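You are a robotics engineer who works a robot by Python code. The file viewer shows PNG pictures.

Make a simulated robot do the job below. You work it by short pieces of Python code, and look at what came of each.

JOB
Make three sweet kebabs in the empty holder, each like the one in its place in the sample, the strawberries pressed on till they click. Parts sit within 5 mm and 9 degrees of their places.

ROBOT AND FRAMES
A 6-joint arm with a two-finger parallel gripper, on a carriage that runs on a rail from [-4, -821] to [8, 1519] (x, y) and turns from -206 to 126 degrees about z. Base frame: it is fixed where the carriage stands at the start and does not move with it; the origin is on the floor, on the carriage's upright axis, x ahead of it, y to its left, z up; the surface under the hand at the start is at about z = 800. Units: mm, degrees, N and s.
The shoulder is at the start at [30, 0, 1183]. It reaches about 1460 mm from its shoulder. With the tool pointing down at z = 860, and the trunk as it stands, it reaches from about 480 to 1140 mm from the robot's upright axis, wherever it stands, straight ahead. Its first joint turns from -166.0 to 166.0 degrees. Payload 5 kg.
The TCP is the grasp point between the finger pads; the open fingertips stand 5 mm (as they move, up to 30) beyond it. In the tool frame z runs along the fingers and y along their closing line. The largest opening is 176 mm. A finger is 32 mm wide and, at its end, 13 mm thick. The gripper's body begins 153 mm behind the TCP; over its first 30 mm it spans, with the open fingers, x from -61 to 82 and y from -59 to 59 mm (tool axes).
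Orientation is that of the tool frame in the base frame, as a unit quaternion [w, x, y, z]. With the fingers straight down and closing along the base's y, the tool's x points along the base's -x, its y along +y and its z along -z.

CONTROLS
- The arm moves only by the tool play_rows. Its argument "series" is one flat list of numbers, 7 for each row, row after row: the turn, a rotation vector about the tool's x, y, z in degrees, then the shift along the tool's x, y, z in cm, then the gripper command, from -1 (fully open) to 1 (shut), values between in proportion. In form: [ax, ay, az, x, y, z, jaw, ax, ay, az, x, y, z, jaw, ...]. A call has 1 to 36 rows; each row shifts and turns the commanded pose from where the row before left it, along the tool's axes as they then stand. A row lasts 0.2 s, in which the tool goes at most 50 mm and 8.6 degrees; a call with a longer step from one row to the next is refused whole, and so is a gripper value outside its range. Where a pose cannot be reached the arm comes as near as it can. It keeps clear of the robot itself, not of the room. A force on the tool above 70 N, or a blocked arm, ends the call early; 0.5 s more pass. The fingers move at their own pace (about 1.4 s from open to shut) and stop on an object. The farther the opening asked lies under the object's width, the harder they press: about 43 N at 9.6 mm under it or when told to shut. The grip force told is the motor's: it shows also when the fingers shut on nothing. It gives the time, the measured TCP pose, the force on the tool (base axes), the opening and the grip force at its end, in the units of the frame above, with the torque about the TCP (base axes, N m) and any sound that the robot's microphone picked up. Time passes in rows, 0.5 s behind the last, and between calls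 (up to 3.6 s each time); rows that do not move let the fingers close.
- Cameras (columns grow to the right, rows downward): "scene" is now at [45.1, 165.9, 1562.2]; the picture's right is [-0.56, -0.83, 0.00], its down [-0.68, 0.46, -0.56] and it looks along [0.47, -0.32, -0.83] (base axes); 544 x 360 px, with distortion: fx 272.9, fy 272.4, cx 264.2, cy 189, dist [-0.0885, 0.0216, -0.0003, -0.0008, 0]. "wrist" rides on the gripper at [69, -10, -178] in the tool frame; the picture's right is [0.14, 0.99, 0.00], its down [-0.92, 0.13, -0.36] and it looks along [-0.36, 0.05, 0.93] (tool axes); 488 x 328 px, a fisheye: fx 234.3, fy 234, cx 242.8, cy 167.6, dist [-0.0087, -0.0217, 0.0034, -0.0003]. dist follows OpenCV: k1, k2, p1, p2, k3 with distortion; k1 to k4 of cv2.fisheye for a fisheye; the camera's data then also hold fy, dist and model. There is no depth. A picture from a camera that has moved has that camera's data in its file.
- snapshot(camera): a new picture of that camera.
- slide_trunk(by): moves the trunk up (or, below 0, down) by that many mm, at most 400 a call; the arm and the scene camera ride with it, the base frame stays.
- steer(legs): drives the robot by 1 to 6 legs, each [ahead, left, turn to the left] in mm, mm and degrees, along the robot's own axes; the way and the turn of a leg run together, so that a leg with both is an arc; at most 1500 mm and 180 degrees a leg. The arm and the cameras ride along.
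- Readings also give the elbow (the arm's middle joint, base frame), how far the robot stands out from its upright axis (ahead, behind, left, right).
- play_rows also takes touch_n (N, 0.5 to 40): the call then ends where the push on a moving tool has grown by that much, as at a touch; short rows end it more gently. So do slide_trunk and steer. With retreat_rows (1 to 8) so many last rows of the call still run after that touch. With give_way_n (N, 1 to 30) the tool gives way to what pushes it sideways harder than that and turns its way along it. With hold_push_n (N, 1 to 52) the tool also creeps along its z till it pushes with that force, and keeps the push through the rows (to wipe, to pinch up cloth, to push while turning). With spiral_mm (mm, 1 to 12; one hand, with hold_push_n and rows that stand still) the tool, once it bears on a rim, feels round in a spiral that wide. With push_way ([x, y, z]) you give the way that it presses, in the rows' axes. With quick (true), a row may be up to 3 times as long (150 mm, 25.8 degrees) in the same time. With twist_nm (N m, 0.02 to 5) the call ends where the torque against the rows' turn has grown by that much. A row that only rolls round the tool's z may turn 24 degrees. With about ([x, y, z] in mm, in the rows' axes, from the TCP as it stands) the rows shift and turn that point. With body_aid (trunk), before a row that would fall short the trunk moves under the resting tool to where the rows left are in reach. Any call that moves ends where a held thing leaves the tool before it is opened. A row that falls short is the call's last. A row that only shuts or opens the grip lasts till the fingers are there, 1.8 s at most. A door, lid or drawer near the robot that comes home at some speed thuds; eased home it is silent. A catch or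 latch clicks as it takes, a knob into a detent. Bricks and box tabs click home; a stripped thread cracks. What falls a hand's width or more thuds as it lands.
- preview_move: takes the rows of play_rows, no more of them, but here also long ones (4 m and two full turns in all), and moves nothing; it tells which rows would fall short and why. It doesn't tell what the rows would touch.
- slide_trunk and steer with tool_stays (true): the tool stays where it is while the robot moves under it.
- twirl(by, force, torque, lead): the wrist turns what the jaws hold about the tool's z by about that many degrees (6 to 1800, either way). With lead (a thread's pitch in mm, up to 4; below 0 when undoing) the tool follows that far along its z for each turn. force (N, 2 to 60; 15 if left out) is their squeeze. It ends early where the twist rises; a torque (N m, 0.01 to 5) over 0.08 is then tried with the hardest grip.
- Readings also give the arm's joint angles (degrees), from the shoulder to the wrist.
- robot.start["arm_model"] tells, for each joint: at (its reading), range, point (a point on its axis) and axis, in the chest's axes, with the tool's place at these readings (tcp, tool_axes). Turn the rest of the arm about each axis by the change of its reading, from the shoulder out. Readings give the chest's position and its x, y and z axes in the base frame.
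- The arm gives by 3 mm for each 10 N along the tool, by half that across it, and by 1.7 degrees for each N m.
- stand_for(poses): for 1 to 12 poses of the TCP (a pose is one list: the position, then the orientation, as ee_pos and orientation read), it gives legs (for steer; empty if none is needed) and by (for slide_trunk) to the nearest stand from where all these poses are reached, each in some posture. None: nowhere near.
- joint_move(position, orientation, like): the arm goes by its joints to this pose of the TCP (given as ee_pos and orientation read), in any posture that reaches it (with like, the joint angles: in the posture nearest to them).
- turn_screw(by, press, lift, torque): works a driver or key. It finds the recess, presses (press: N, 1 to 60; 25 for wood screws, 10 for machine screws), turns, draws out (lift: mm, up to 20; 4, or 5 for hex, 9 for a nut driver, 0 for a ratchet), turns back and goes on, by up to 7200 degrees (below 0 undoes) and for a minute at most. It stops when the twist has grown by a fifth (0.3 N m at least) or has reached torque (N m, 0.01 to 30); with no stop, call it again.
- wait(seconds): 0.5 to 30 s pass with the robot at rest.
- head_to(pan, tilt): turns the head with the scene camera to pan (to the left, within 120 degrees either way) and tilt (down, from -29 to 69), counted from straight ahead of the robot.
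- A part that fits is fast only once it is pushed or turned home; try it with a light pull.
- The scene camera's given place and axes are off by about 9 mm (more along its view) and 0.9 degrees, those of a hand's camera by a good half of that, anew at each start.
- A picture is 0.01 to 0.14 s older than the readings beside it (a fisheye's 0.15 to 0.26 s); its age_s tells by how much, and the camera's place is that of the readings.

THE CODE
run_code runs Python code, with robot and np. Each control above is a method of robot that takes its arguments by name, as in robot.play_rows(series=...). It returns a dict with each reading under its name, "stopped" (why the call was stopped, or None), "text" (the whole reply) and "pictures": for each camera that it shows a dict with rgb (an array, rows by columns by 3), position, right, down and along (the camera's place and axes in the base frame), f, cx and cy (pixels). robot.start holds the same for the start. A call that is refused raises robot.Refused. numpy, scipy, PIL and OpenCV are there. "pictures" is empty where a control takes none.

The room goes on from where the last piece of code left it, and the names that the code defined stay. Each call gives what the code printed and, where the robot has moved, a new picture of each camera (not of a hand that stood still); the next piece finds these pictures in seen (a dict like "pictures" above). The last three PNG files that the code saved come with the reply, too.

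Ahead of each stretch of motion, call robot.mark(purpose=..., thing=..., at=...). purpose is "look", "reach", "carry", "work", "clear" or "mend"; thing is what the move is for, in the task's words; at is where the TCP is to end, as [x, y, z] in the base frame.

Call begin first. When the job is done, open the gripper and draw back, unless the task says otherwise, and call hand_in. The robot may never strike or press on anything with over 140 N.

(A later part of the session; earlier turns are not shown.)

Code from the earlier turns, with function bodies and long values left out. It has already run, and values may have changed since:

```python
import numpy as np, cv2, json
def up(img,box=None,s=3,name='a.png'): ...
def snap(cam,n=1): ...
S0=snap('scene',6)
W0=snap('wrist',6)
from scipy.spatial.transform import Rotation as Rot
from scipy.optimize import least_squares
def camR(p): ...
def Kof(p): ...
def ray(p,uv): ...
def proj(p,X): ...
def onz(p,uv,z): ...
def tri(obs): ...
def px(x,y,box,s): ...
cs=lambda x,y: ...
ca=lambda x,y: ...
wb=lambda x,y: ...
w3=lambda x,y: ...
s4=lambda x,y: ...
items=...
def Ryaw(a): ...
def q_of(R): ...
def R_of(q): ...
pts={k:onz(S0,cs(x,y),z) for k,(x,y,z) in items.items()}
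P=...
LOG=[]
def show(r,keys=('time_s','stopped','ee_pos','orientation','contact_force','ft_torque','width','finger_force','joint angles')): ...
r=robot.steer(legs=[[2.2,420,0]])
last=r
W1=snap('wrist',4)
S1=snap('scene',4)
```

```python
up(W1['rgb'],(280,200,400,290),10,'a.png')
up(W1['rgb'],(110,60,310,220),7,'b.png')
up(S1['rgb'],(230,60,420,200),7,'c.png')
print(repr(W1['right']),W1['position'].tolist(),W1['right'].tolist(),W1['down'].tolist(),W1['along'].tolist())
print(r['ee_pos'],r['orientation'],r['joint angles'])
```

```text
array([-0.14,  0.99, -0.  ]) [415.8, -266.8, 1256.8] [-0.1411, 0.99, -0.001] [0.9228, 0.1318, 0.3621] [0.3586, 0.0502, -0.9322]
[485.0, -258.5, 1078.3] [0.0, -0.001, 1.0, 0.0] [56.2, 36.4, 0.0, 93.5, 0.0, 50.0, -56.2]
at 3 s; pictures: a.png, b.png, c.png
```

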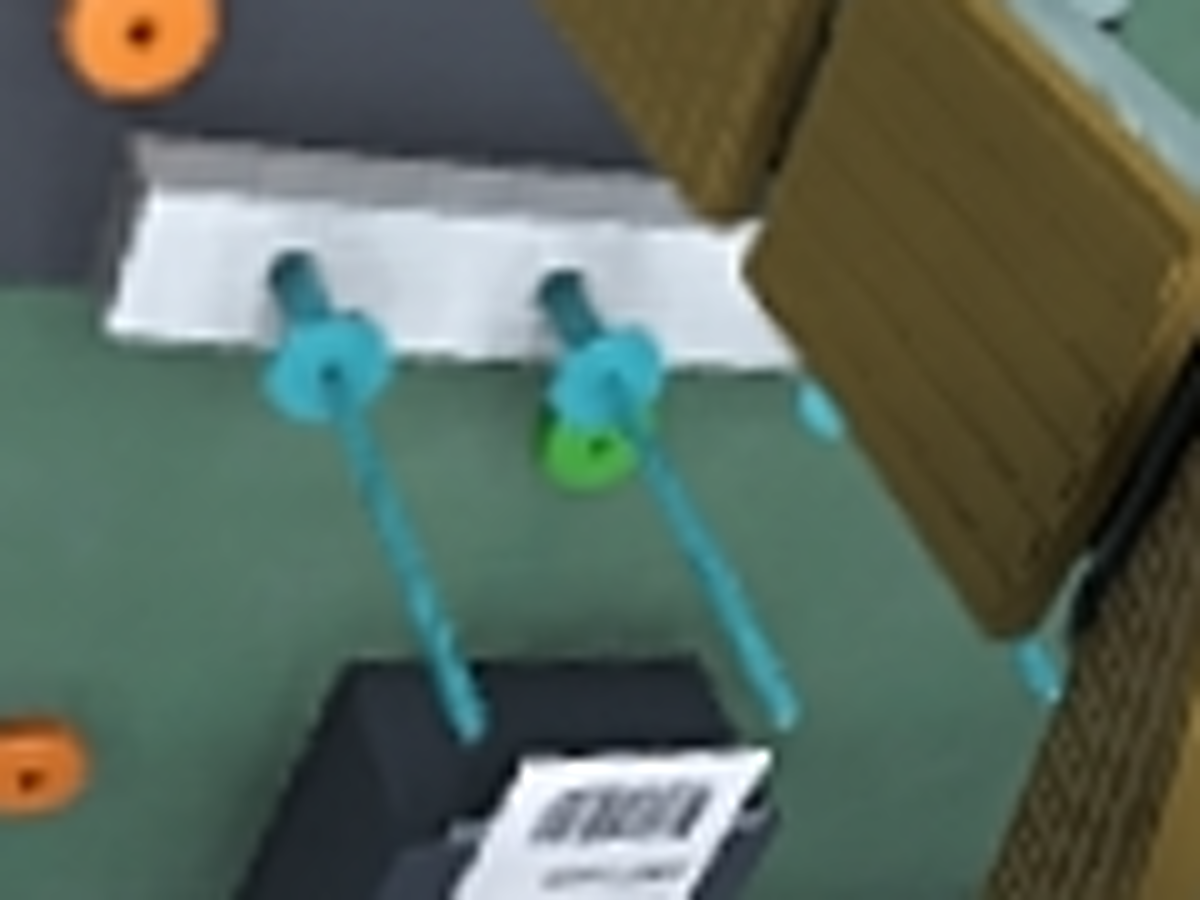

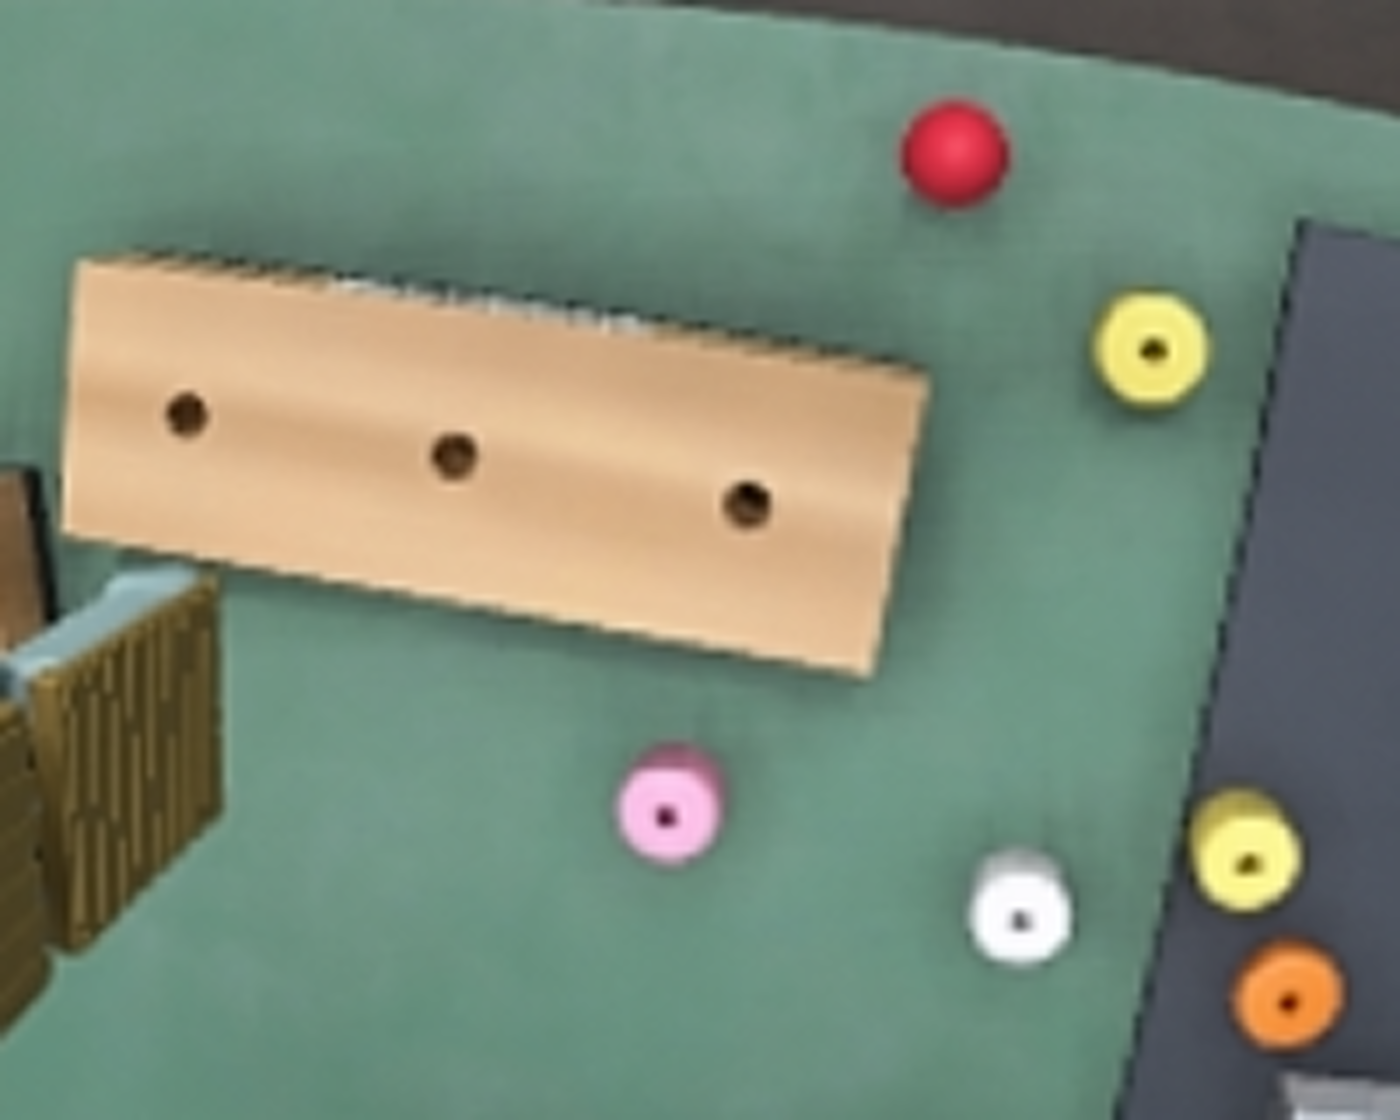

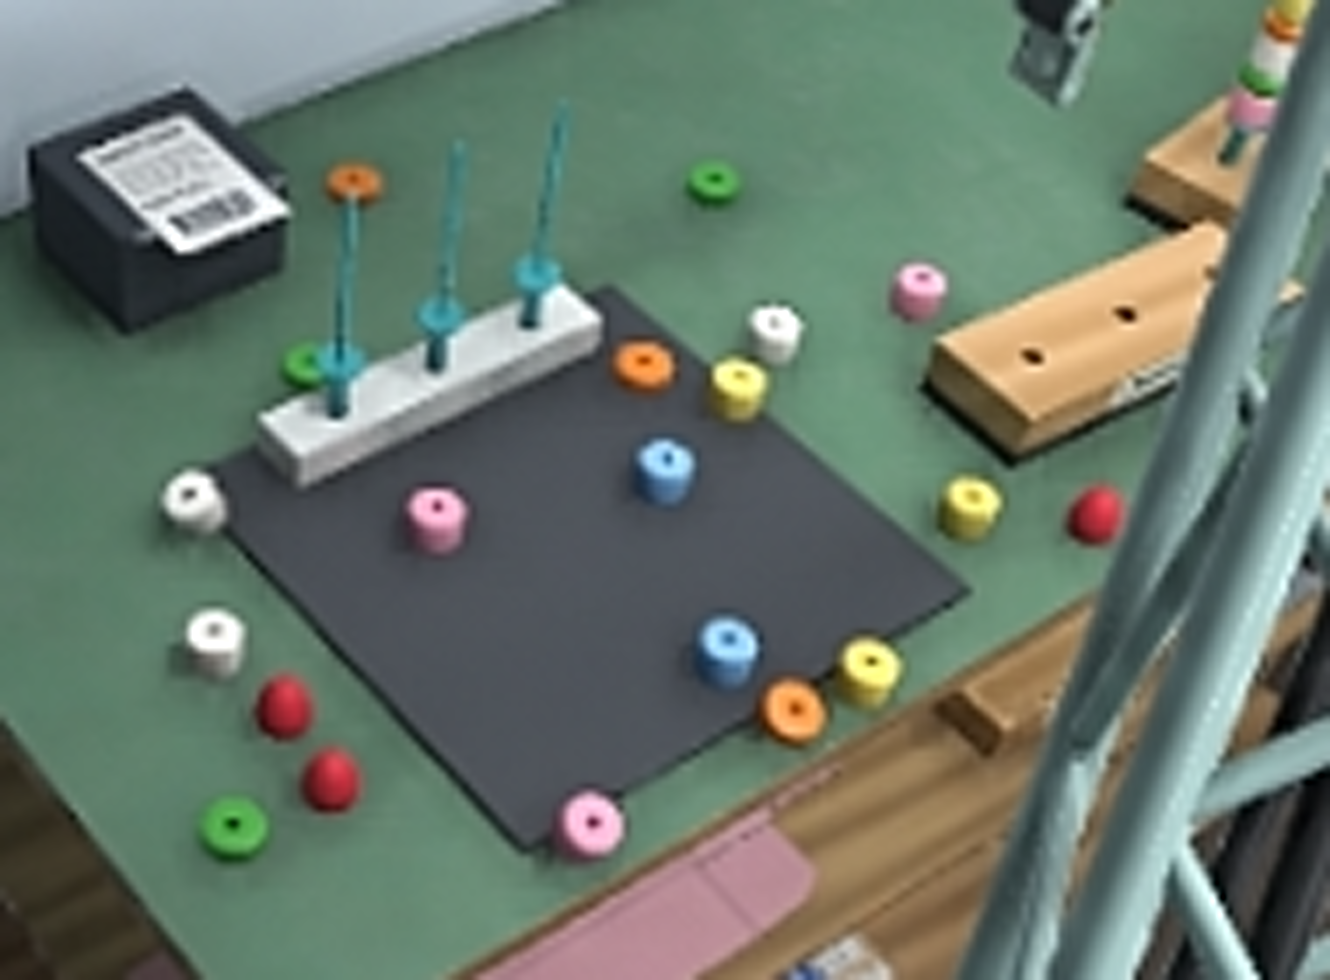

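```python
c1=lambda x,y:px(x,y,(230,60),7)
wa=lambda x,y:px(x,y,(280,200),10)
wc=lambda x,y:px(x,y,(110,60),7)
def dark(p,uv,rad=2.6,it=4):
    g=p['rgb'].astype(float).mean(2); uv=np.array(uv,float)
    for i in range(it):
        x0,y0=int(round(uv[0])),int(round(uv[1])); n=int(rad+3)
        ys,xs=np.mgrid[y0-n:y0+n+1,x0-n:x0+n+1]; d=np.hypot(xs-uv[0],ys-uv[1]); G=g[ys,xs]
        bg=np.median(G[(d>rad)&(d<rad+1.2)])
        w=np.clip(bg*0.95-G,0,None)*np.clip(rad+.5-d,0,1)
        if w.sum()<=0: break
        uv=np.array([(w*xs).sum(),(w*ys).sum()])/w.sum()
    return uv
VIEWS={'S0':S0,'S1':S1,'W0':W0,'W1':W1}
OBS={}
def ob(v,k,uv,sig=0.4): OBS[(v,k)]=(np.array(uv,float),sig)
for k,(x,y,z) in items.items():
    if k in('s1','s2','s3'): ob('S0',k,cs(x,y),.6)
    elif k!='gr2': ob('S0',k,dark(S0,cs(x,y),1.6),.3)
for k,uv in dict(h1=cs(1176,366),h2=cs(1299,307),h3=ca(195,947)).items(): ob('S0',k,dark(S0,uv,2.6),.2)
for k,uv in dict(m1=cs(460,1010),m2=cs(1062,660),m3=cs(732,267),tA=cs(562,110),tB=cs(423,172),tC=cs(272,232),dA=cs(594,283),dB=cs(468,340),dC=cs(339,402)).items(): ob('S0',k,uv,.6)
for k,(x,y) in dict(white1=(188,494),white2=(213,630),white3=(774,323),pink1=(437,507),pink2=(593,822),pink3=(921,277),yel1=(739,377),yel2=(970,496),yel3=(872,661),or1=(353,179),or2=(644,360),or3=(796,709),gr1=(714,178),gr3=(233,823),blue1=(667,458),blue2=(729,639)).items(): ob('S1',k,dark(S1,c1(x,y),1.5),.3)
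for k,(x,y) in dict(h1=(1032,356),h2=(1126,313)).items(): ob('S1',k,dark(S1,c1(x,y),2.3),.25)
for k,(x,y) in dict(s1=(285,708),s2=(331,780),s3=(1096,516),m1=(523,852),m2=(972,591),m3=(607,285),tA=(564,102),tB=(460,141),dA=(537,272),dB=(440,314),dC=(341,360)).items(): ob('S1',k,c1(x,y),.6)
for k,(x,y) in dict(h1=(747,504),h2=(454,456),h3=(187,414)).items(): ob('W1',k,dark(W1,wc(x,y),4.6),.2)
for k,(x,y) in dict(yel2=(1153,349),pink3=(666,816),white3=(1020,920),yel1=(1248,863),or2=(1289,1002)).items(): ob('W1',k,dark(W1,wc(x,y),2.6),.3)
for k,(x,y) in dict(yel3=(1041,285),or3=(1098,304),blue2=(1104,375),pink2=(1247,349),blue1=(986,524),gr1=(639,708),or1=(848,833),gr3=(1302,493),white2=(1236,594)).items(): ob('W1',k,dark(W1,w3(x,y),2.0),.35)
for k,uv in dict(s3=wc(955,153),s1=w3(1246,535),s2=w3(1270,480),m2=wc(1298,218),m3=w3(806,680),tA=wa(473,738),tB=wa(790,725),tC=wa(1050,697),dA=wa(328,369),dB=wa(608,378)).items(): ob('W1',k,uv,.6)
for k,(x,y) in dict(h1=(1207,488),h2=(1131,467),h3=(1040,443)).items(): ob('W0',k,dark(W0,w3(x,y),3.8),.25)
for k,(x,y) in dict(yel2=(1288,437),white3=(1220,615),blue1=(1334,571),yel1=(1277,593),or2=(1269,636),blue2=(1399,467),yel3=(1381,407)).items(): ob('W0',k,dark(W0,w3(x,y),1.6),.4)
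ob('W0','s3',w3(1252,369),.6); ob('W0','m2',w3(1311,397),.6)
def adj(p,m,d=None):
    # m: mount error (rotvec deg, shift mm) in camera axes; d: per-view error in base axes
    R=camR(p); q=dict(p); pos=np.array(p['position'])+R@m[3:6]; R=R@Rot.from_rotvec(np.radians(m[:3])).as_matrix()
    if d is not None:
        pos=pos+d[3:6]; R=Rot.from_rotvec(np.radians(d[:3])).as_matrix()@R
    q['position']=pos; q['right'],q['down'],q['along']=R.T
    return q
def BA(sp=1.0,sr=0.1,verbose=True):
    vs=list(VIEWS); ks=sorted({k for (v,k) in OBS if sum(1 for (v2,k2) in OBS if k2==k)>=2})
    X0=np.array([tri([(VIEWS[v],OBS[(v,k)][0]) for v in vs if (v,k) in OBS])[0] for k in ks])
    idx={v:[i for i,k in enumerate(ks) if (v,k) in OBS] for v in vs}
    U={v:np.array([OBS[(v,ks[i])][0] for i in idx[v]]) for v in vs}; Sg={v:np.array([OBS[(v,ks[i])][1] for i in idx[v]]) for v in vs}
    def un(x):
        mw,ms=x[:6],x[6:12]; D=x[12:12+6*len(vs)].reshape(-1,6); X=x[12+6*len(vs):].reshape(-1,3)
        return mw,ms,D,X
    def f(x):
        mw,ms,D,X=un(x); o=[mw[:3]/.4,mw[3:]/3.5,ms[:3]/.6,ms[3:]/6,(D[:,:3]/sr).ravel(),(D[:,3:]/sp).ravel()]
        for j,v in enumerate(vs):
            if not idx[v]: continue
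            q=adj(VIEWS[v],mw if v[0]=='W' else ms,D[j]); o.append(((proj(q,X[idx[v]])-U[v])/Sg[v][:,None]).ravel())
        return np.concatenate(o)
    s=least_squares(f,np.r_[np.zeros(12+6*len(vs)),X0.ravel()],loss='soft_l1',f_scale=2.)
    mw,ms,D,X=un(s.x); C=np.linalg.inv(s.jac.T@s.jac); sd=un(np.sqrt(np.diag(C)))
    CAM={v:adj(VIEWS[v],mw if v[0]=='W' else ms,D[j]) for j,v in enumerate(vs)}
    if verbose:
        print('mw',mw,'+-',sd[0],'\nms',ms)
        for j,v in enumerate(vs):
            e=np.linalg.norm(proj(CAM[v],X[idx[v]])-U[v],axis=1); print(v,D[j],'rms',e.mean().round(2),[(ks[idx[v][i]],float(e[i].round(1))) for i in np.where(e>0.9)[0]])
        for i,k in enumerate(ks): print(k,X[i],sd[3][i])
    return mw,ms,CAM,dict(zip(ks,X))
MW,MS,CAM,LM=BA()
```

```text
mw [-0.2   0.19  0.43 -0.06  0.16  1.07] +- [0.34 0.22 0.18 3.19 3.18 3.19] 
ms [-0.26  0.16  0.15  0.88 -0.46 -3.04]
S0 [-0.01  0.03 -0.   -0.11 -0.02  0.14] rms 0.14 []
S1 [ 0.01 -0.02 -0.01  0.06  0.02 -0.06] rms 0.13 []
W0 [ 0.04 -0.02  0.02  0.36  0.11  0.34] rms 0.14 []
W1 [-0.01  0.01 -0.03 -0.31 -0.1  -0.42] rms 0.11 []
blue1 [573.07 -64.53 830.85] [4.45 3.84 4.07]
blue2 [453.61  -1.34 829.64] [4.42 3.82 3.91]
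dA [705.24 -73.9  867.52] [4.77 3.98 4.75]
dB [705.37  -3.53 867.77] [4.78 4.02 4.75]
dC [704.76  66.43 868.34] [7.03 4.7  7.12]
gr1 [ 771.54 -289.3   811.88] [4.96 4.16 4.86]
gr3 [510.74 270.9  811.32] [4.82 4.05 4.45]
h1 [ 514.71 -300.39  836.97] [4.27 3.79 3.78]
h2 [ 510.24 -380.59  836.58] [4.27 3.81 3.78]
h3 [ 505.55 -460.54  836.29] [4.27 3.81 3.82]
m1 [422.85 156.53 798.62] [5.45 4.32 6.66]
m2 [ 420.33 -162.12  801.19] [4.49 3.9  4.08]
m3 [ 729.53 -161.81  806.47] [5.17 4.13 5.19]
or1 [899.25 -87.28 814.11] [5.19 4.2  5.24]
or2 [ 652.89 -120.27  818.64] [4.55 3.9  4.25]
or3 [407.12  -9.8  813.65] [4.47 3.83 3.88]
pink1 [613.25  66.83 832.45] [5.09 4.11 5.07]
pink2 [404.49 131.97 825.39] [4.54 3.9  4.01]
pink3 [ 612.35 -316.15  824.12] [4.51 3.95 4.35]
s1 [556.56 207.15 812.41] [4.92 4.17 4.75]
s2 [504.35 215.36 812.57] [4.87 4.15 4.65]
s3 [ 416.7  -258.8   808.77] [4.42 3.88 4.01]
tA [704.38 -74.32 980.38] [4.38 3.79 4.39]
tB [704.5   -4.28 980.69] [4.37 3.85 4.42]
tC [706.72  66.52 978.72] [4.63 4.09 4.71]
white1 [698.62 172.67 830.36] [5.42 4.15 5.45]
white2 [612.05 213.68 824.44] [4.79 4.03 4.52]
white3 [ 633.34 -208.91  821.62] [4.48 3.88 4.17]
yel1 [ 602.09 -147.23  830.93] [4.44 3.84 4.09]
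yel2 [ 461.65 -199.32  820.38] [4.35 3.79 3.82]
yel3 [405.36 -60.4  820.97] [4.4  3.8  3.82]
at 3 s; pictures: none, as the robot has not moved
```

```python
up(W1['rgb'],(60,130,160,240),10,'a.png')
up(W1['rgb'],(320,155,420,275),10,'b.png')
```

```text
at 3 s; pictures: a.png, b.png
```

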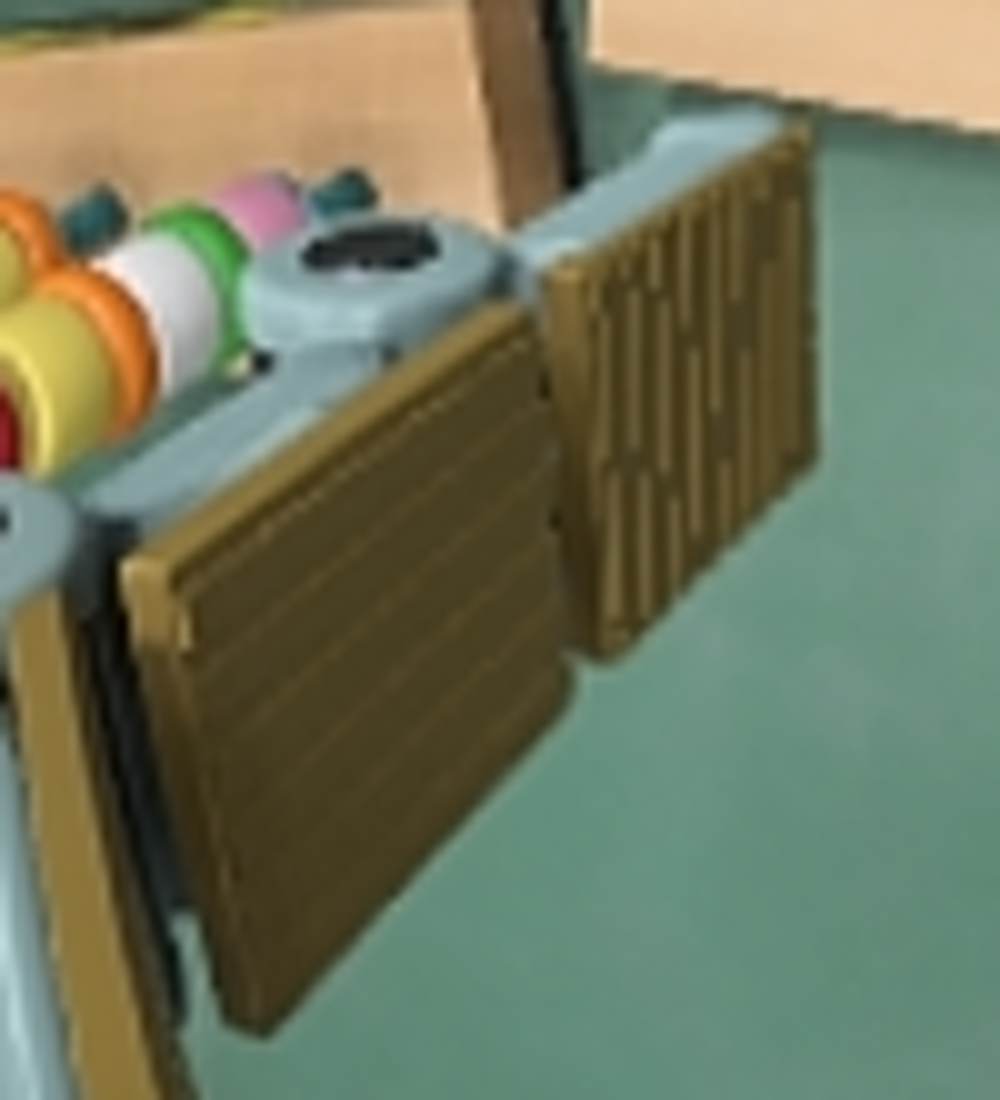

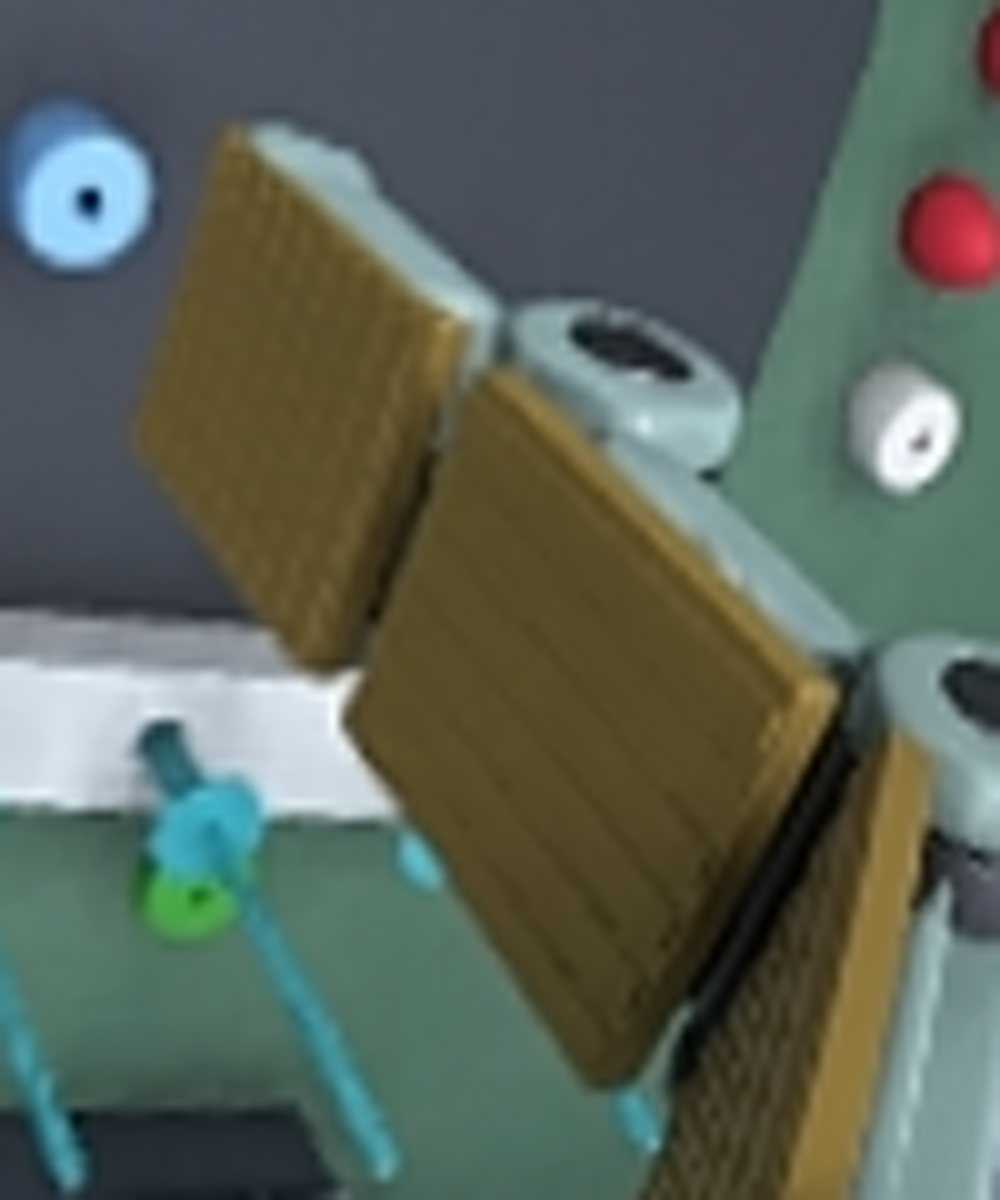

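```python
Rt0=R_of([0,0,1,0])
WT=dict(W0); WT['position']=np.array([69.,-10,-178]); 
for k in('right','down','along'): WT[k]=Rt0.T@np.array(W0[k])
print(WT['right'].tolist(),WT['down'].tolist(),WT['along'].tolist())
fa=lambda x,y:px(x,y,(60,130),10); fb=lambda x,y:px(x,y,(320,155),10)
pairs={'tip+x':(fa(812,130),fb(222,132)),'tip-x':(fa(820,465),fb(132,440)),'dist-x':(fa(618,662),fb(312,675)),'dist+x':(fa(585,280),fb(432,330)),
'mid tip-x':(fa(577,690),fb(342,718)),'mid base-x':(fa(268,1038),fb(592,1088)),'mid base+x':(fa(172,585),fb(795,697)),'knuckle1':(fa(370,247),fb(632,348)),'knuckle2':(w3(157,549),w3(1264,678))}
def mirror(cam,a,b):
    s=least_squares(lambda X:np.r_[proj(cam,X*[1,-1,1])-a,proj(cam,X)-b],[0,80,0]); return s.x,s.fun
for cam in (WT,adj(WT,MW)):
  for k,(a,b) in pairs.items():
    da,db=ray(cam,a),ray(cam,b); o=cam['position']
    print(k,o+da*(-88-o[1])/da[1],o+db*(88-o[1])/db[1],*mirror(cam,a,b))
  print()
```

```text
[0.138, 0.9904, 0.0009] [-0.9225, 0.1288, -0.3639] [-0.3605, 0.0493, 0.9314]
tip+x [ 11.12 -88.    -1.41] [ 9.88 88.    6.21] [ -2.15 106.76  41.26] [ 0.08 -0.66 -0.1   0.68]
tip-x [-19.83 -88.    -0.94] [-21.27  88.     5.27] [-34.47 101.48  30.07] [ 0.12 -0.78 -0.08  0.82]
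dist-x [-18.14 -88.   -41.57] [-19.13  88.   -37.91] [-27.82  97.08 -25.32] [ 0.14 -0.7  -0.04  0.75]
dist+x [ 11.89 -88.   -41.98] [ 10.82  88.   -36.62] [  0.61 104.16 -13.57] [ 0.1  -0.73 -0.09  0.77]
mid tip-x [-16.89 -88.   -48.23] [-18.99  88.   -44.16] [-30.4  100.45 -27.34] [ 0.06 -0.31 -0.01  0.34]
mid base-x [-16.54 -88.   -91.65] [-17.76  88.   -88.42] [-27.06  97.95 -80.01] [ 0.31 -1.02  0.09  1.14]
mid base+x [ 12.51 -88.   -91.2 ] [ 12.09  88.   -88.1 ] [  5.06  99.01 -78.51] [ 0.26 -1.12 -0.01  1.25]
knuckle1 [ 23.16 -88.   -68.45] [ 21.03  88.   -60.43] [  2.58 124.16 -17.37] [ 0.12 -0.86 -0.11  0.92]
knuckle2 [  23.78  -88.   -109.12] [  21.63   88.   -104.44] [  6.55 118.32 -82.03] [ 0.19 -0.71  0.01  0.81]

tip+x [  9.98 -88.     1.64] [ 8.78 88.    4.87] [ 4.25 95.55 18.91] [-0.01  0.08  0.01 -0.08]
tip-x [-21.07 -88.     1.62] [-22.28  88.     4.21] [-27.68  93.79  14.9 ] [ 0.01 -0.04 -0.    0.04]
dist-x [-18.98 -88.   -39.75] [-20.27  88.   -38.33] [-24.41  92.72 -31.54] [-0.04  0.2   0.01 -0.22]
dist+x [ 11.05 -88.   -39.78] [  9.67  88.   -37.23] [  4.99  96.05 -25.67] [-0.03  0.2   0.02 -0.21]
mid tip-x [-17.67 -88.   -46.49] [-20.15  88.   -44.51] [-27.19  96.27 -32.97] [-0.12  0.62  0.02 -0.66]
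mid base-x [-16.91 -88.   -90.39] [-19.05  88.   -88.38] [-28.19  98.27 -79.03] [-0.02  0.08 -0.01 -0.09]
mid base+x [ 12.03 -88.   -89.67] [ 10.88  88.   -88.14] [  6.45  95.65 -81.15] [-0.03  0.12  0.   -0.13]
knuckle1 [ 22.54 -88.   -66.54] [ 19.85  88.   -60.78] [  7.3  113.63 -30.29] [-0.03  0.21  0.02 -0.23]
knuckle2 [  23.41  -88.   -107.65] [  20.42   88.   -104.38] [  7.92 114.28 -84.55] [-0.17  0.68 -0.02 -0.77]
at 3 s; pictures: none, as the robot has not moved
```

```python
from scipy.spatial.transform import Slerp
def jaw(w): return float(np.clip(1-2*w/176.,-1,1))
class St: pass
G=St(); G.p=np.array([484.6,-257.6,1078.4]); G.R=Ryaw(0.08); G.w=176.
def blend(P,rad):
    P=[np.array(p,float) for p in P]; out=[P[0]]
    rad=np.broadcast_to(rad,(max(len(P)-2,1),))
    for i in range(1,len(P)-1):
        a,b,c=P[i-1],P[i],P[i+1]; la,lc=np.linalg.norm(b-a),np.linalg.norm(c-b)
        ra=min(rad[i-1],la*(0.5 if i>1 else 0.9)); rc=min(rad[i-1],lc*(0.5 if i<len(P)-2 else 0.9))
        s=b+(a-b)/la*ra; e=b+(c-b)/lc*rc
        for t in np.linspace(0,1,16): out.append((1-t)**2*s+2*t*(1-t)*b+t*t*e)
    out.append(P[-1]); return np.array(out)
def plan(way,R=None,w=None,vmax=46.,acc=13.,rad=60.,rspan=(0,1),wspan=(0,1),nmin=1,tail=0):
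    R=G.R if R is None else R; w=G.w if w is None else w
    C=blend([G.p]+list(way),rad); s=np.r_[0,np.cumsum(np.linalg.norm(np.diff(C,axis=0),axis=1))]; L=s[-1]
    rv=Rot.from_matrix(G.R.T@R).as_rotvec()
    n=max(nmin,1)
    while True:
        k=np.arange(n)+.5; v=np.minimum(np.minimum(k,n-k)*acc,vmax)
        u=np.r_[0,np.cumsum(v)]/v.sum()
        t=np.clip((np.arange(n+1)/n-rspan[0])/(rspan[1]-rspan[0]),0,1); a=0.5*t+0.5*t*t*(3-2*t)
        if v.sum()>=L and np.diff(a).max()*np.degrees(np.linalg.norm(rv))<=8.4: break
        n+=1
    Pn=np.array([np.interp(u*L,s,C[:,j]) for j in range(3)]).T if L>1e-6 else np.repeat([G.p],n+1,0)
    Rn=[G.R@Rot.from_rotvec(rv*x).as_matrix() for x in a]
    tw=np.clip((np.arange(n+1)/n-wspan[0])/max(wspan[1]-wspan[0],1e-6),0,1); Wn=G.w+(w-G.w)*tw
    rows=[]
    for i in range(n):
        rows.append(list(np.degrees(Rot.from_matrix(Rn[i].T@Rn[i+1]).as_rotvec()))+list(Rn[i].T@(Pn[i+1]-Pn[i])/10)+[jaw(Wn[i+1])])
    for i in range(tail): rows.append([0]*6+[jaw(w)])
    return np.array(rows),Pn[-1],R,w
def flat(rows): return [round(float(x),5) for x in np.ravel(rows)]
def brief(r):
    skip=('elbow','trunk travel','robot x','stands out','chest','head pan')
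    print(' | '.join(l for l in r['text'].split('\n') if not l.startswith(skip)))
def go(way,R=None,w=None,kw={},check=True,**k):
    global last
    rows,p,R,w=plan(way,R,w,**k)
    if check:
        pv=robot.preview_move(series=flat(rows))['text']
        if 'would fall short: row' in pv: raise Exception(pv)
    r=robot.play_rows(series=flat(rows),**kw); last=r
    G.w=w
    if r['stopped']: G.p=np.array(r['ee_pos']); G.R=R
    else: G.p=p; G.R=R
    LOG.append((G.p.copy(),G.R.copy(),r['ee_pos'],r['orientation'],r['stopped']))
    brief(r); print('  rows',len(rows),'cmd',G.p,'meas-cmd',np.array(r['ee_pos'])-G.p,'rot',np.degrees(Rot.from_matrix(R_of(r['orientation'])@G.R.T).as_rotvec()))
    return r
def wsnap(name=None,n=4):
    p=snap('wrist',n); p['cmd_p']=G.p.copy(); p['cmd_R']=G.R.copy(); p['ee']=np.array(last['ee_pos']); p['q']=last['orientation']; p['width']=last['width']
    print('  cam in cmd tool',G.R.T@(p['position']-G.p))
    if name: VIEWS[name]=p
    return p
rows,_,_,_=plan([[700,-74,1040]],Ryaw(0),30.)
print(rows); print(robot.preview_move(series=flat(rows))['text'])
robot.mark(purpose='reach',thing='skewer',at=[709,-74,925])
r=go([[640,-120,1070],[700,-74,1040]],Ryaw(0),30.,wspan=(0,.5),tail=1)
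W2=wsnap('W2'); up(W2['rgb'],None,3,'a.png')
```

```text
[[ 0.    0.    0.01 -0.47  0.4   0.08 -0.83]
 [ 0.    0.    0.01 -1.4   1.19  0.25 -0.67]
 [ 0.    0.    0.01 -2.34  1.99  0.42 -0.5 ]
 [ 0.    0.    0.01 -3.27  2.78  0.58 -0.34]
 [ 0.    0.    0.01 -3.31  2.81  0.59 -0.17]
 [ 0.    0.    0.01 -3.3   2.81  0.59 -0.  ]
 [ 0.    0.    0.01 -3.27  2.78  0.58  0.16]
 [ 0.    0.    0.01 -2.33  1.99  0.42  0.33]
 [ 0.    0.    0.01 -1.4   1.19  0.25  0.49]
 [ 0.    0.    0.01 -0.47  0.4   0.08  0.66]]
every row is in reach
time_s: 5.5 | ee_pos: [699.1, -72.8, 1040.3] | orientation: [-0.001, 0.002, 1.0, -0.002] | contact_force: [-0.7, -0.6, -0.4] | ft_torque: [0.03, 0.0, 0.03] | width: 29.8 | finger_force: 0.1 | joint angles: [36.3, 39.6, 0.0, 92.5, -0.1, 47.9, -36.0] | joints allow a turn about the tool's z of: [200.0, -130.0]
  rows 11 cmd [ 700.  -74. 1040.] meas-cmd [-0.9  1.2  0.3] rot [-0.23  0.11 -0.23]
  cam in cmd tool [  70.1   -8.8 -177.8]
at 5 s; pictures: scene, wrist, a.png
```

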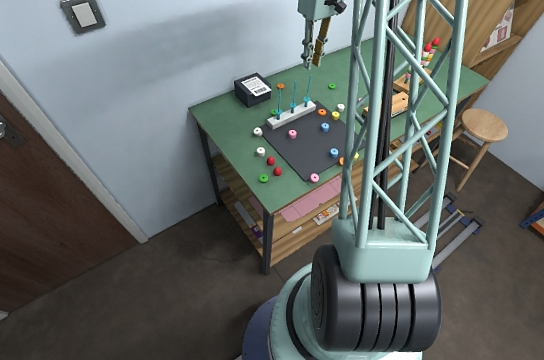

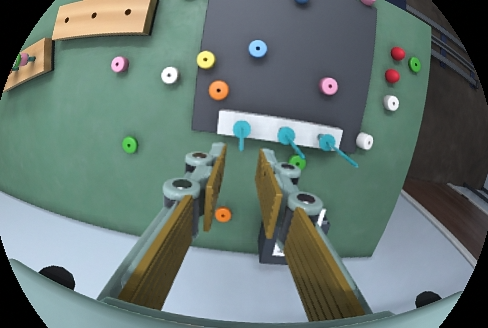

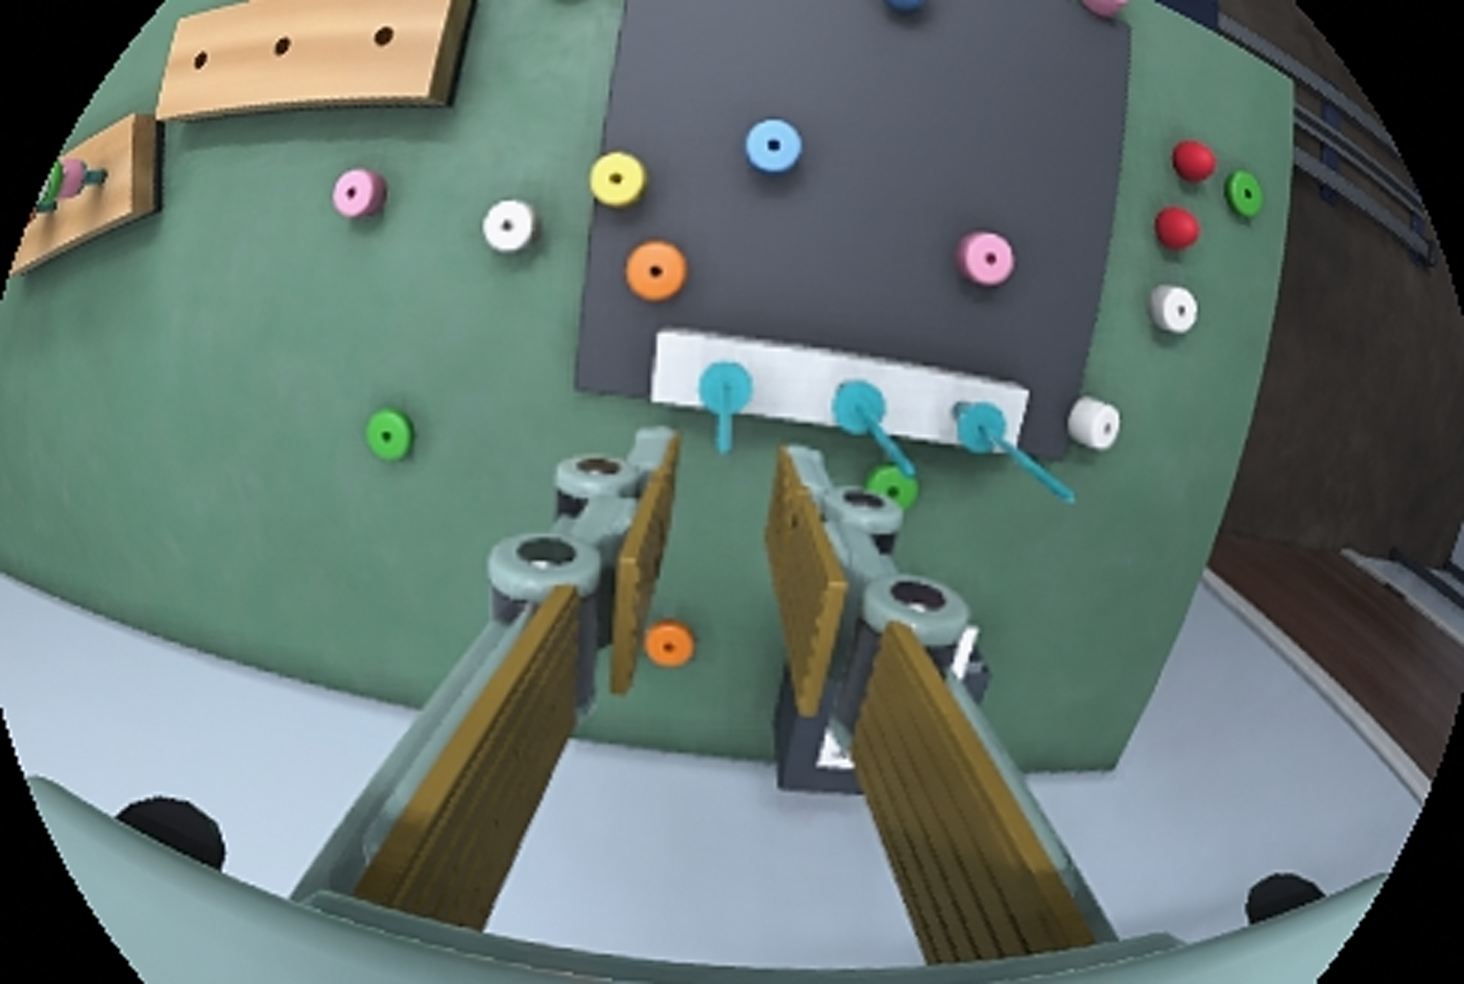

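```python
up(W2['rgb'],(195,105,315,245),9,'a.png')
up(W2['rgb'],(270,105,390,185),10,'b.png')
def auto(v,keys,verbose=True):
    p=VIEWS[v]; q=adj(p,MW)
    for k in keys:
        uv=proj(q,LM[k]); d=np.linalg.norm(LM[k]-q['position'])
        rad=(5.8 if k[0]=='h' else 3.3)*234/d+0.9
        u=dark(p,uv,rad); ob(v,k,u,.25)
        if verbose: print(k,uv,u)
auto('W2',['h1','h2','h3','pink3','white3','yel1','or2','blue1','pink1','gr1','or1','white1','white2','gr3'])
```

```text
h1 [126.38  12.29] [127.44  11.68]
h2 [92.26 15.78] [93.61 15.  ]
h3 [64.9  20.55] [66.38 19.66]
pink3 [115.31  64.5 ] [116.65  63.78]
white3 [168.15  76.24] [168.54  74.77]
yel1 [204.46  59.92] [204.87  59.05]
or2 [217.97  91.27] [218.1   90.02]
blue1 [257.72  48.38] [257.46  47.91]
pink1 [330.88  86.2 ] [329.78  85.72]
gr1 [127.94 146.66] [128.38 145.03]
or1 [223.05 217.12] [222.44 215.37]
white1 [370.33 142.82] [368.71 142.43]
white2 [394.14 103.7 ] [393.37 103.08]
gr3 [416.29  64.77] [415.5   64.15]
at 5 s; pictures: a.png, b.png
```

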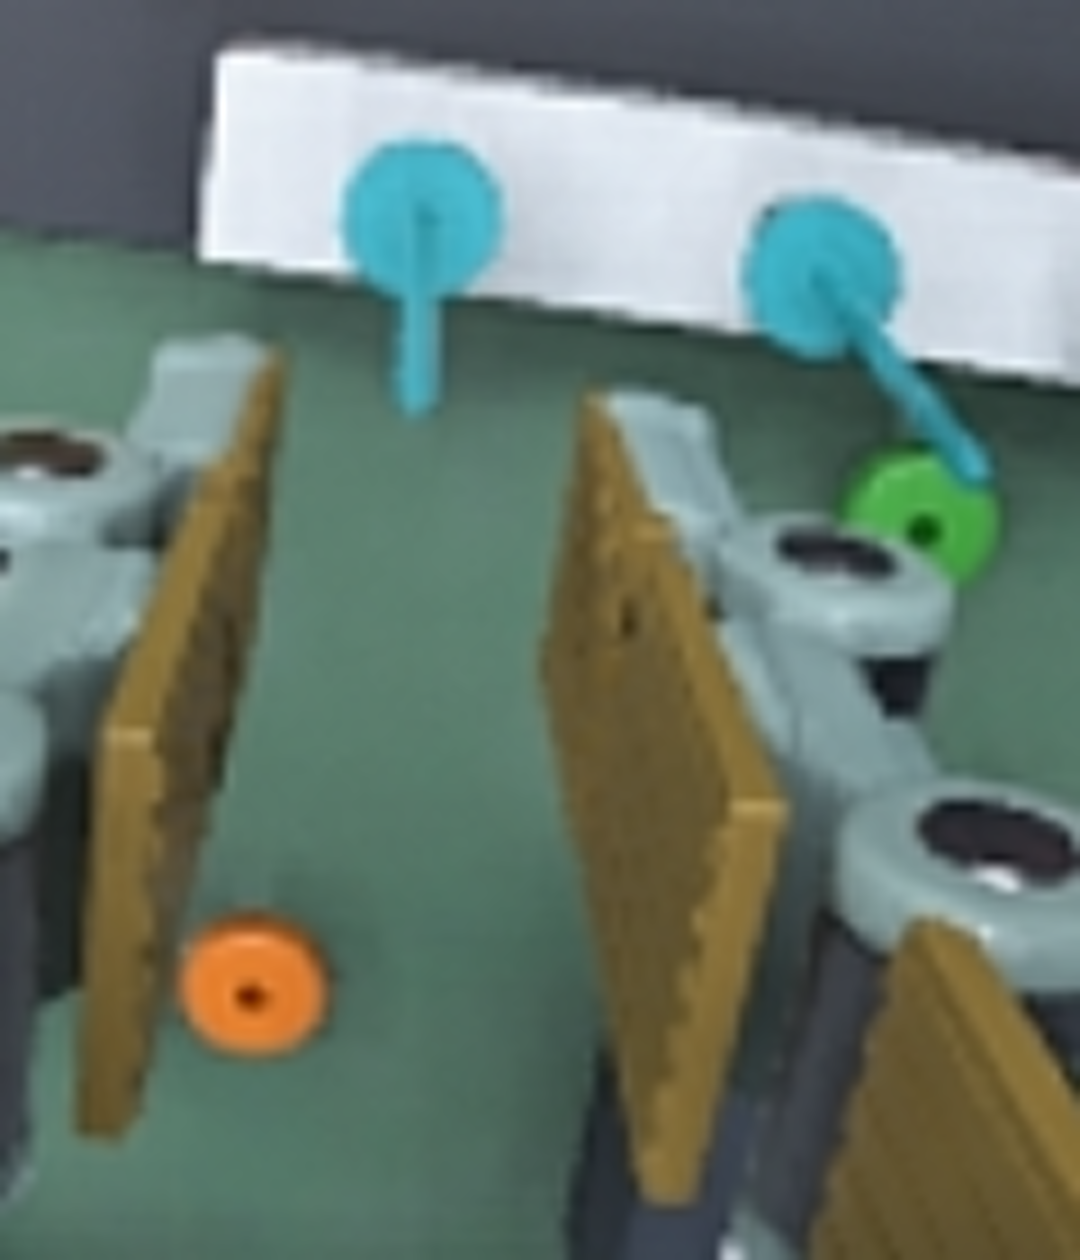

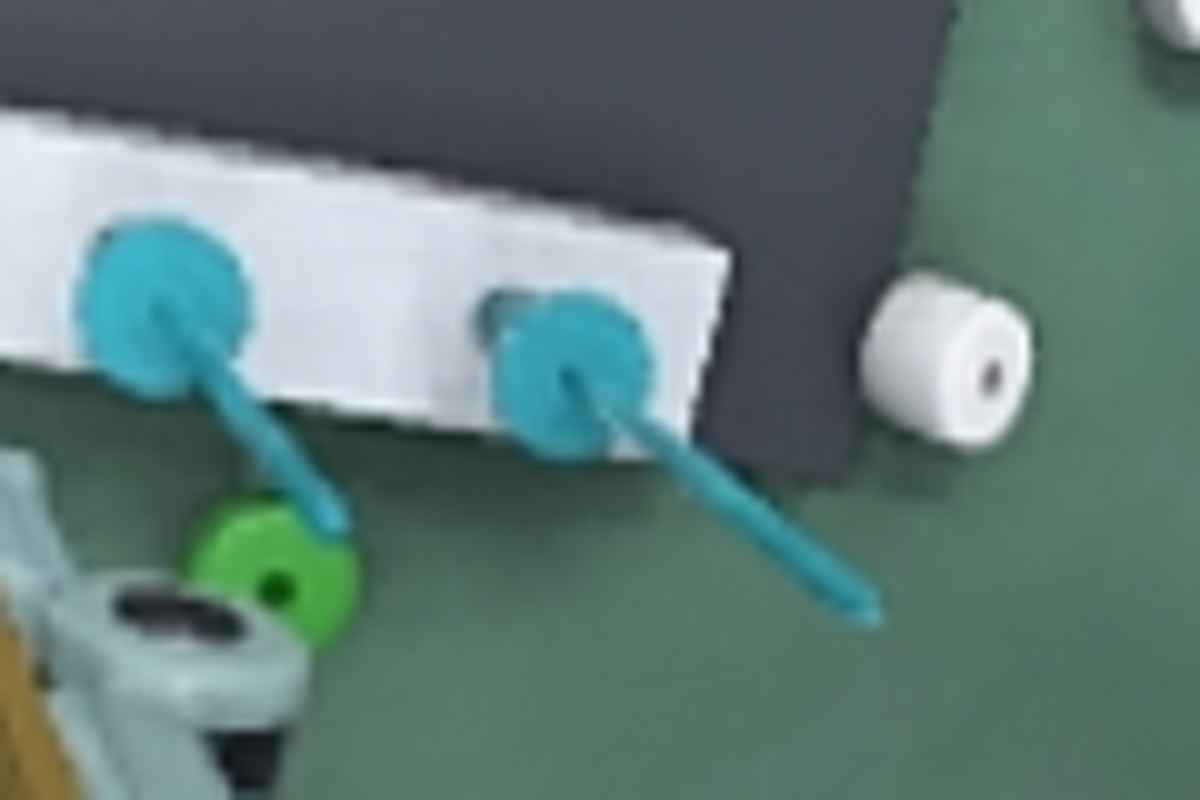

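```python
fa=lambda x,y:px(x,y,(195,105),9); fb=lambda x,y:px(x,y,(270,105),10)
for k,uv in dict(dA=fa(422,219),dB=fb(163,306),dC=fb(571,375),tA=fa(415,408),tB=fb(340,530),tC=fb(875,620),m3=w3(577,389),s1=w3(1177,229),s2=w3(1194,160)).items(): ob('W2',k,uv,.35)
ob('W2','gr2',dark(W2,fb(277,590),2.6),.25); ob('W1','gr2',wa(598,446),.6); ob('S0','gr2',cs(360,372),.6)
MW,MS,CAM,LM=BA()
cam=adj(WT,MW)
for k,(a,b) in {'tip+x':(fa(287,350),fa(583,392)),'tip-x':(fa(262,630),fa(540,668)),'mid base+x':(fa(152,738),fa(728,806)),'mid base-x':(fa(128,1137),fa(642,1202)),'kn1':(w3(597,465),fa(836,553)),'kn2':(w3(546,551),w3(917,595))}.items():
    da,db=ray(cam,a),ray(cam,b); o=cam['position']
    print(k,o+da*(-15-o[1])/da[1],o+db*(15-o[1])/db[1],*mirror(cam,a,b))
    for x in (11,-20): print('    at x',x,o+da*(x-o[0])/da[0],o+db*(x-o[0])/db[0])
```

```text
mw [0.14 0.13 0.29 0.21 0.07 0.74] +- [0.27 0.19 0.15 3.13 3.15 3.14] 
ms [-0.43  0.35 -0.02  1.06 -0.76 -1.88]
S0 [-0.01  0.02  0.   -0.03  0.09  0.2 ] rms 0.16 []
S1 [ 0.01 -0.   -0.01  0.   -0.11 -0.15] rms 0.16 []
W0 [ 0.06 -0.02 -0.01  0.32  0.12  0.39] rms 0.14 []
W1 [-0.01  0.03 -0.09 -0.71 -0.22 -1.31] rms 0.15 []
W2 [-0.03 -0.01  0.08  0.39  0.12  0.69] rms 0.06 []
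blue1 [569.71 -65.86 829.07] [3.88 3.51 3.57]
blue2 [450.07  -2.64 828.63] [3.88 3.54 3.56]
dA [701.76 -74.58 865.15] [3.87 3.52 4.06]
dB [701.9   -4.72 865.19] [3.88 3.53 4.06]
dC [702.54  65.11 864.89] [3.9  3.59 4.14]
gr1 [ 767.62 -290.04  809.93] [4.09 3.78 4.09]
gr2 [763.57  39.28 810.76] [4.18 3.71 4.79]
gr3 [506.53 268.95 809.63] [4.05 3.61 3.77]
h1 [ 511.47 -301.28  836.15] [3.86 3.57 3.45]
h2 [ 507.08 -381.36  835.86] [3.88 3.6  3.49]
h3 [ 502.5  -461.24  835.66] [3.9  3.62 3.56]
m1 [419.36 154.76 797.05] [4.92 3.98 6.45]
m2 [ 416.81 -163.28  800.64] [4.01 3.69 3.81]
m3 [ 725.52 -162.57  804.37] [4.09 3.69 4.32]
or1 [894.93 -88.72 810.86] [4.34 3.71 4.45]
or2 [ 648.98 -121.37  816.96] [3.93 3.57 3.69]
or3 [403.58 -11.15 812.96] [3.93 3.57 3.58]
pink1 [610.22  65.11 829.5 ] [3.92 3.52 3.68]
pink2 [400.93 130.4  824.39] [3.94 3.56 3.67]
pink3 [ 609.5  -317.02  821.74] [3.94 3.66 3.71]
s1 [553.69 206.14 809.72] [4.05 3.69 3.91]
s2 [500.84 213.76 810.45] [4.05 3.67 3.86]
s3 [ 413.33 -259.85  808.38] [3.99 3.69 3.76]
tA [701.85 -74.91 977.76] [3.59 3.37 3.83]
tB [700.98  -5.13 978.34] [3.6  3.4  3.83]
tC [702.83  65.88 976.79] [3.65 3.53 3.95]
white1 [696.38 170.8  825.88] [4.02 3.6  3.87]
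white2 [608.2  212.18 822.13] [4.   3.59 3.76]
white3 [ 629.25 -209.98  820.66] [3.92 3.59 3.64]
yel1 [ 598.54 -148.21  829.35] [3.88 3.54 3.58]
yel2 [ 458.25 -200.36  819.66] [3.89 3.58 3.52]
yel3 [401.88 -61.66 820.34] [3.89 3.56 3.52]
tip+x [ 22.98 -15.   -13.92] [ 8.28 15.   37.09] [ 2.93 17.28 56.89] [-0.03  0.21  0.03 -0.21]
    at x 11 [ 11.   -16.38  28.88] [11.   13.89 27.45]
    at x -20 [-20.   -19.94 139.67] [-20.    26.58 137.47]
tip-x [-10.7  -15.     7.29] [-22.8   15.    34.38] [-26.4   16.03  43.25] [-0.03  0.21  0.03 -0.21]
    at x 11 [ 11.   -13.56 -43.17] [ 11.     5.86 -43.83]
    at x -20 [-20.   -15.62  28.91] [-20.    14.24  27.9 ]
mid base+x [  35.93  -15.   -111.78] [ 15.    15.   -69.85] [  3.79  20.16 -47.46] [ 0.   -0.02 -0.    0.02]
    at x 11 [ 11.   -19.   -61.91] [ 11.    16.84 -61.85]
    at x -20 [-20.   -23.97   0.11] [-20.    31.13   0.2 ]
mid base-x [  15.54  -15.   -107.85] [-13.25  15.   -71.24] [-26.75  19.16 -53.18] [-0.07  0.52  0.04 -0.53]
    at x 11 [  11.    -15.45 -101.93] [  11.      7.68 -102.64]
    at x -20 [-20.   -18.51 -61.41] [-20.    17.04 -62.5 ]
kn1 [  56.67  -15.   -142.76] [ 35.34  15.   -81.63] [ 4.96 37.57  5.67] [-0.01  0.05  0.01 -0.06]
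    at x 11 [ 11.   -34.95 -11.55] [ 11.    33.05 -11.81]
    at x -20 [-20.   -48.49  77.52] [-20.    56.05  77.12]
kn2 [  57.   -15.  -154.1] [  36.38   15.   -113.18] [  7.14  37.39 -55.13] [-0.  0.  0. -0.]
    at x 11 [ 11.   -35.66 -62.8 ] [ 11.    34.43 -62.8 ]
    at x -20 [-20.   -49.58  -1.26] [-20.    58.17  -1.26]
at 5 s; pictures: none, as the robot has not moved
```

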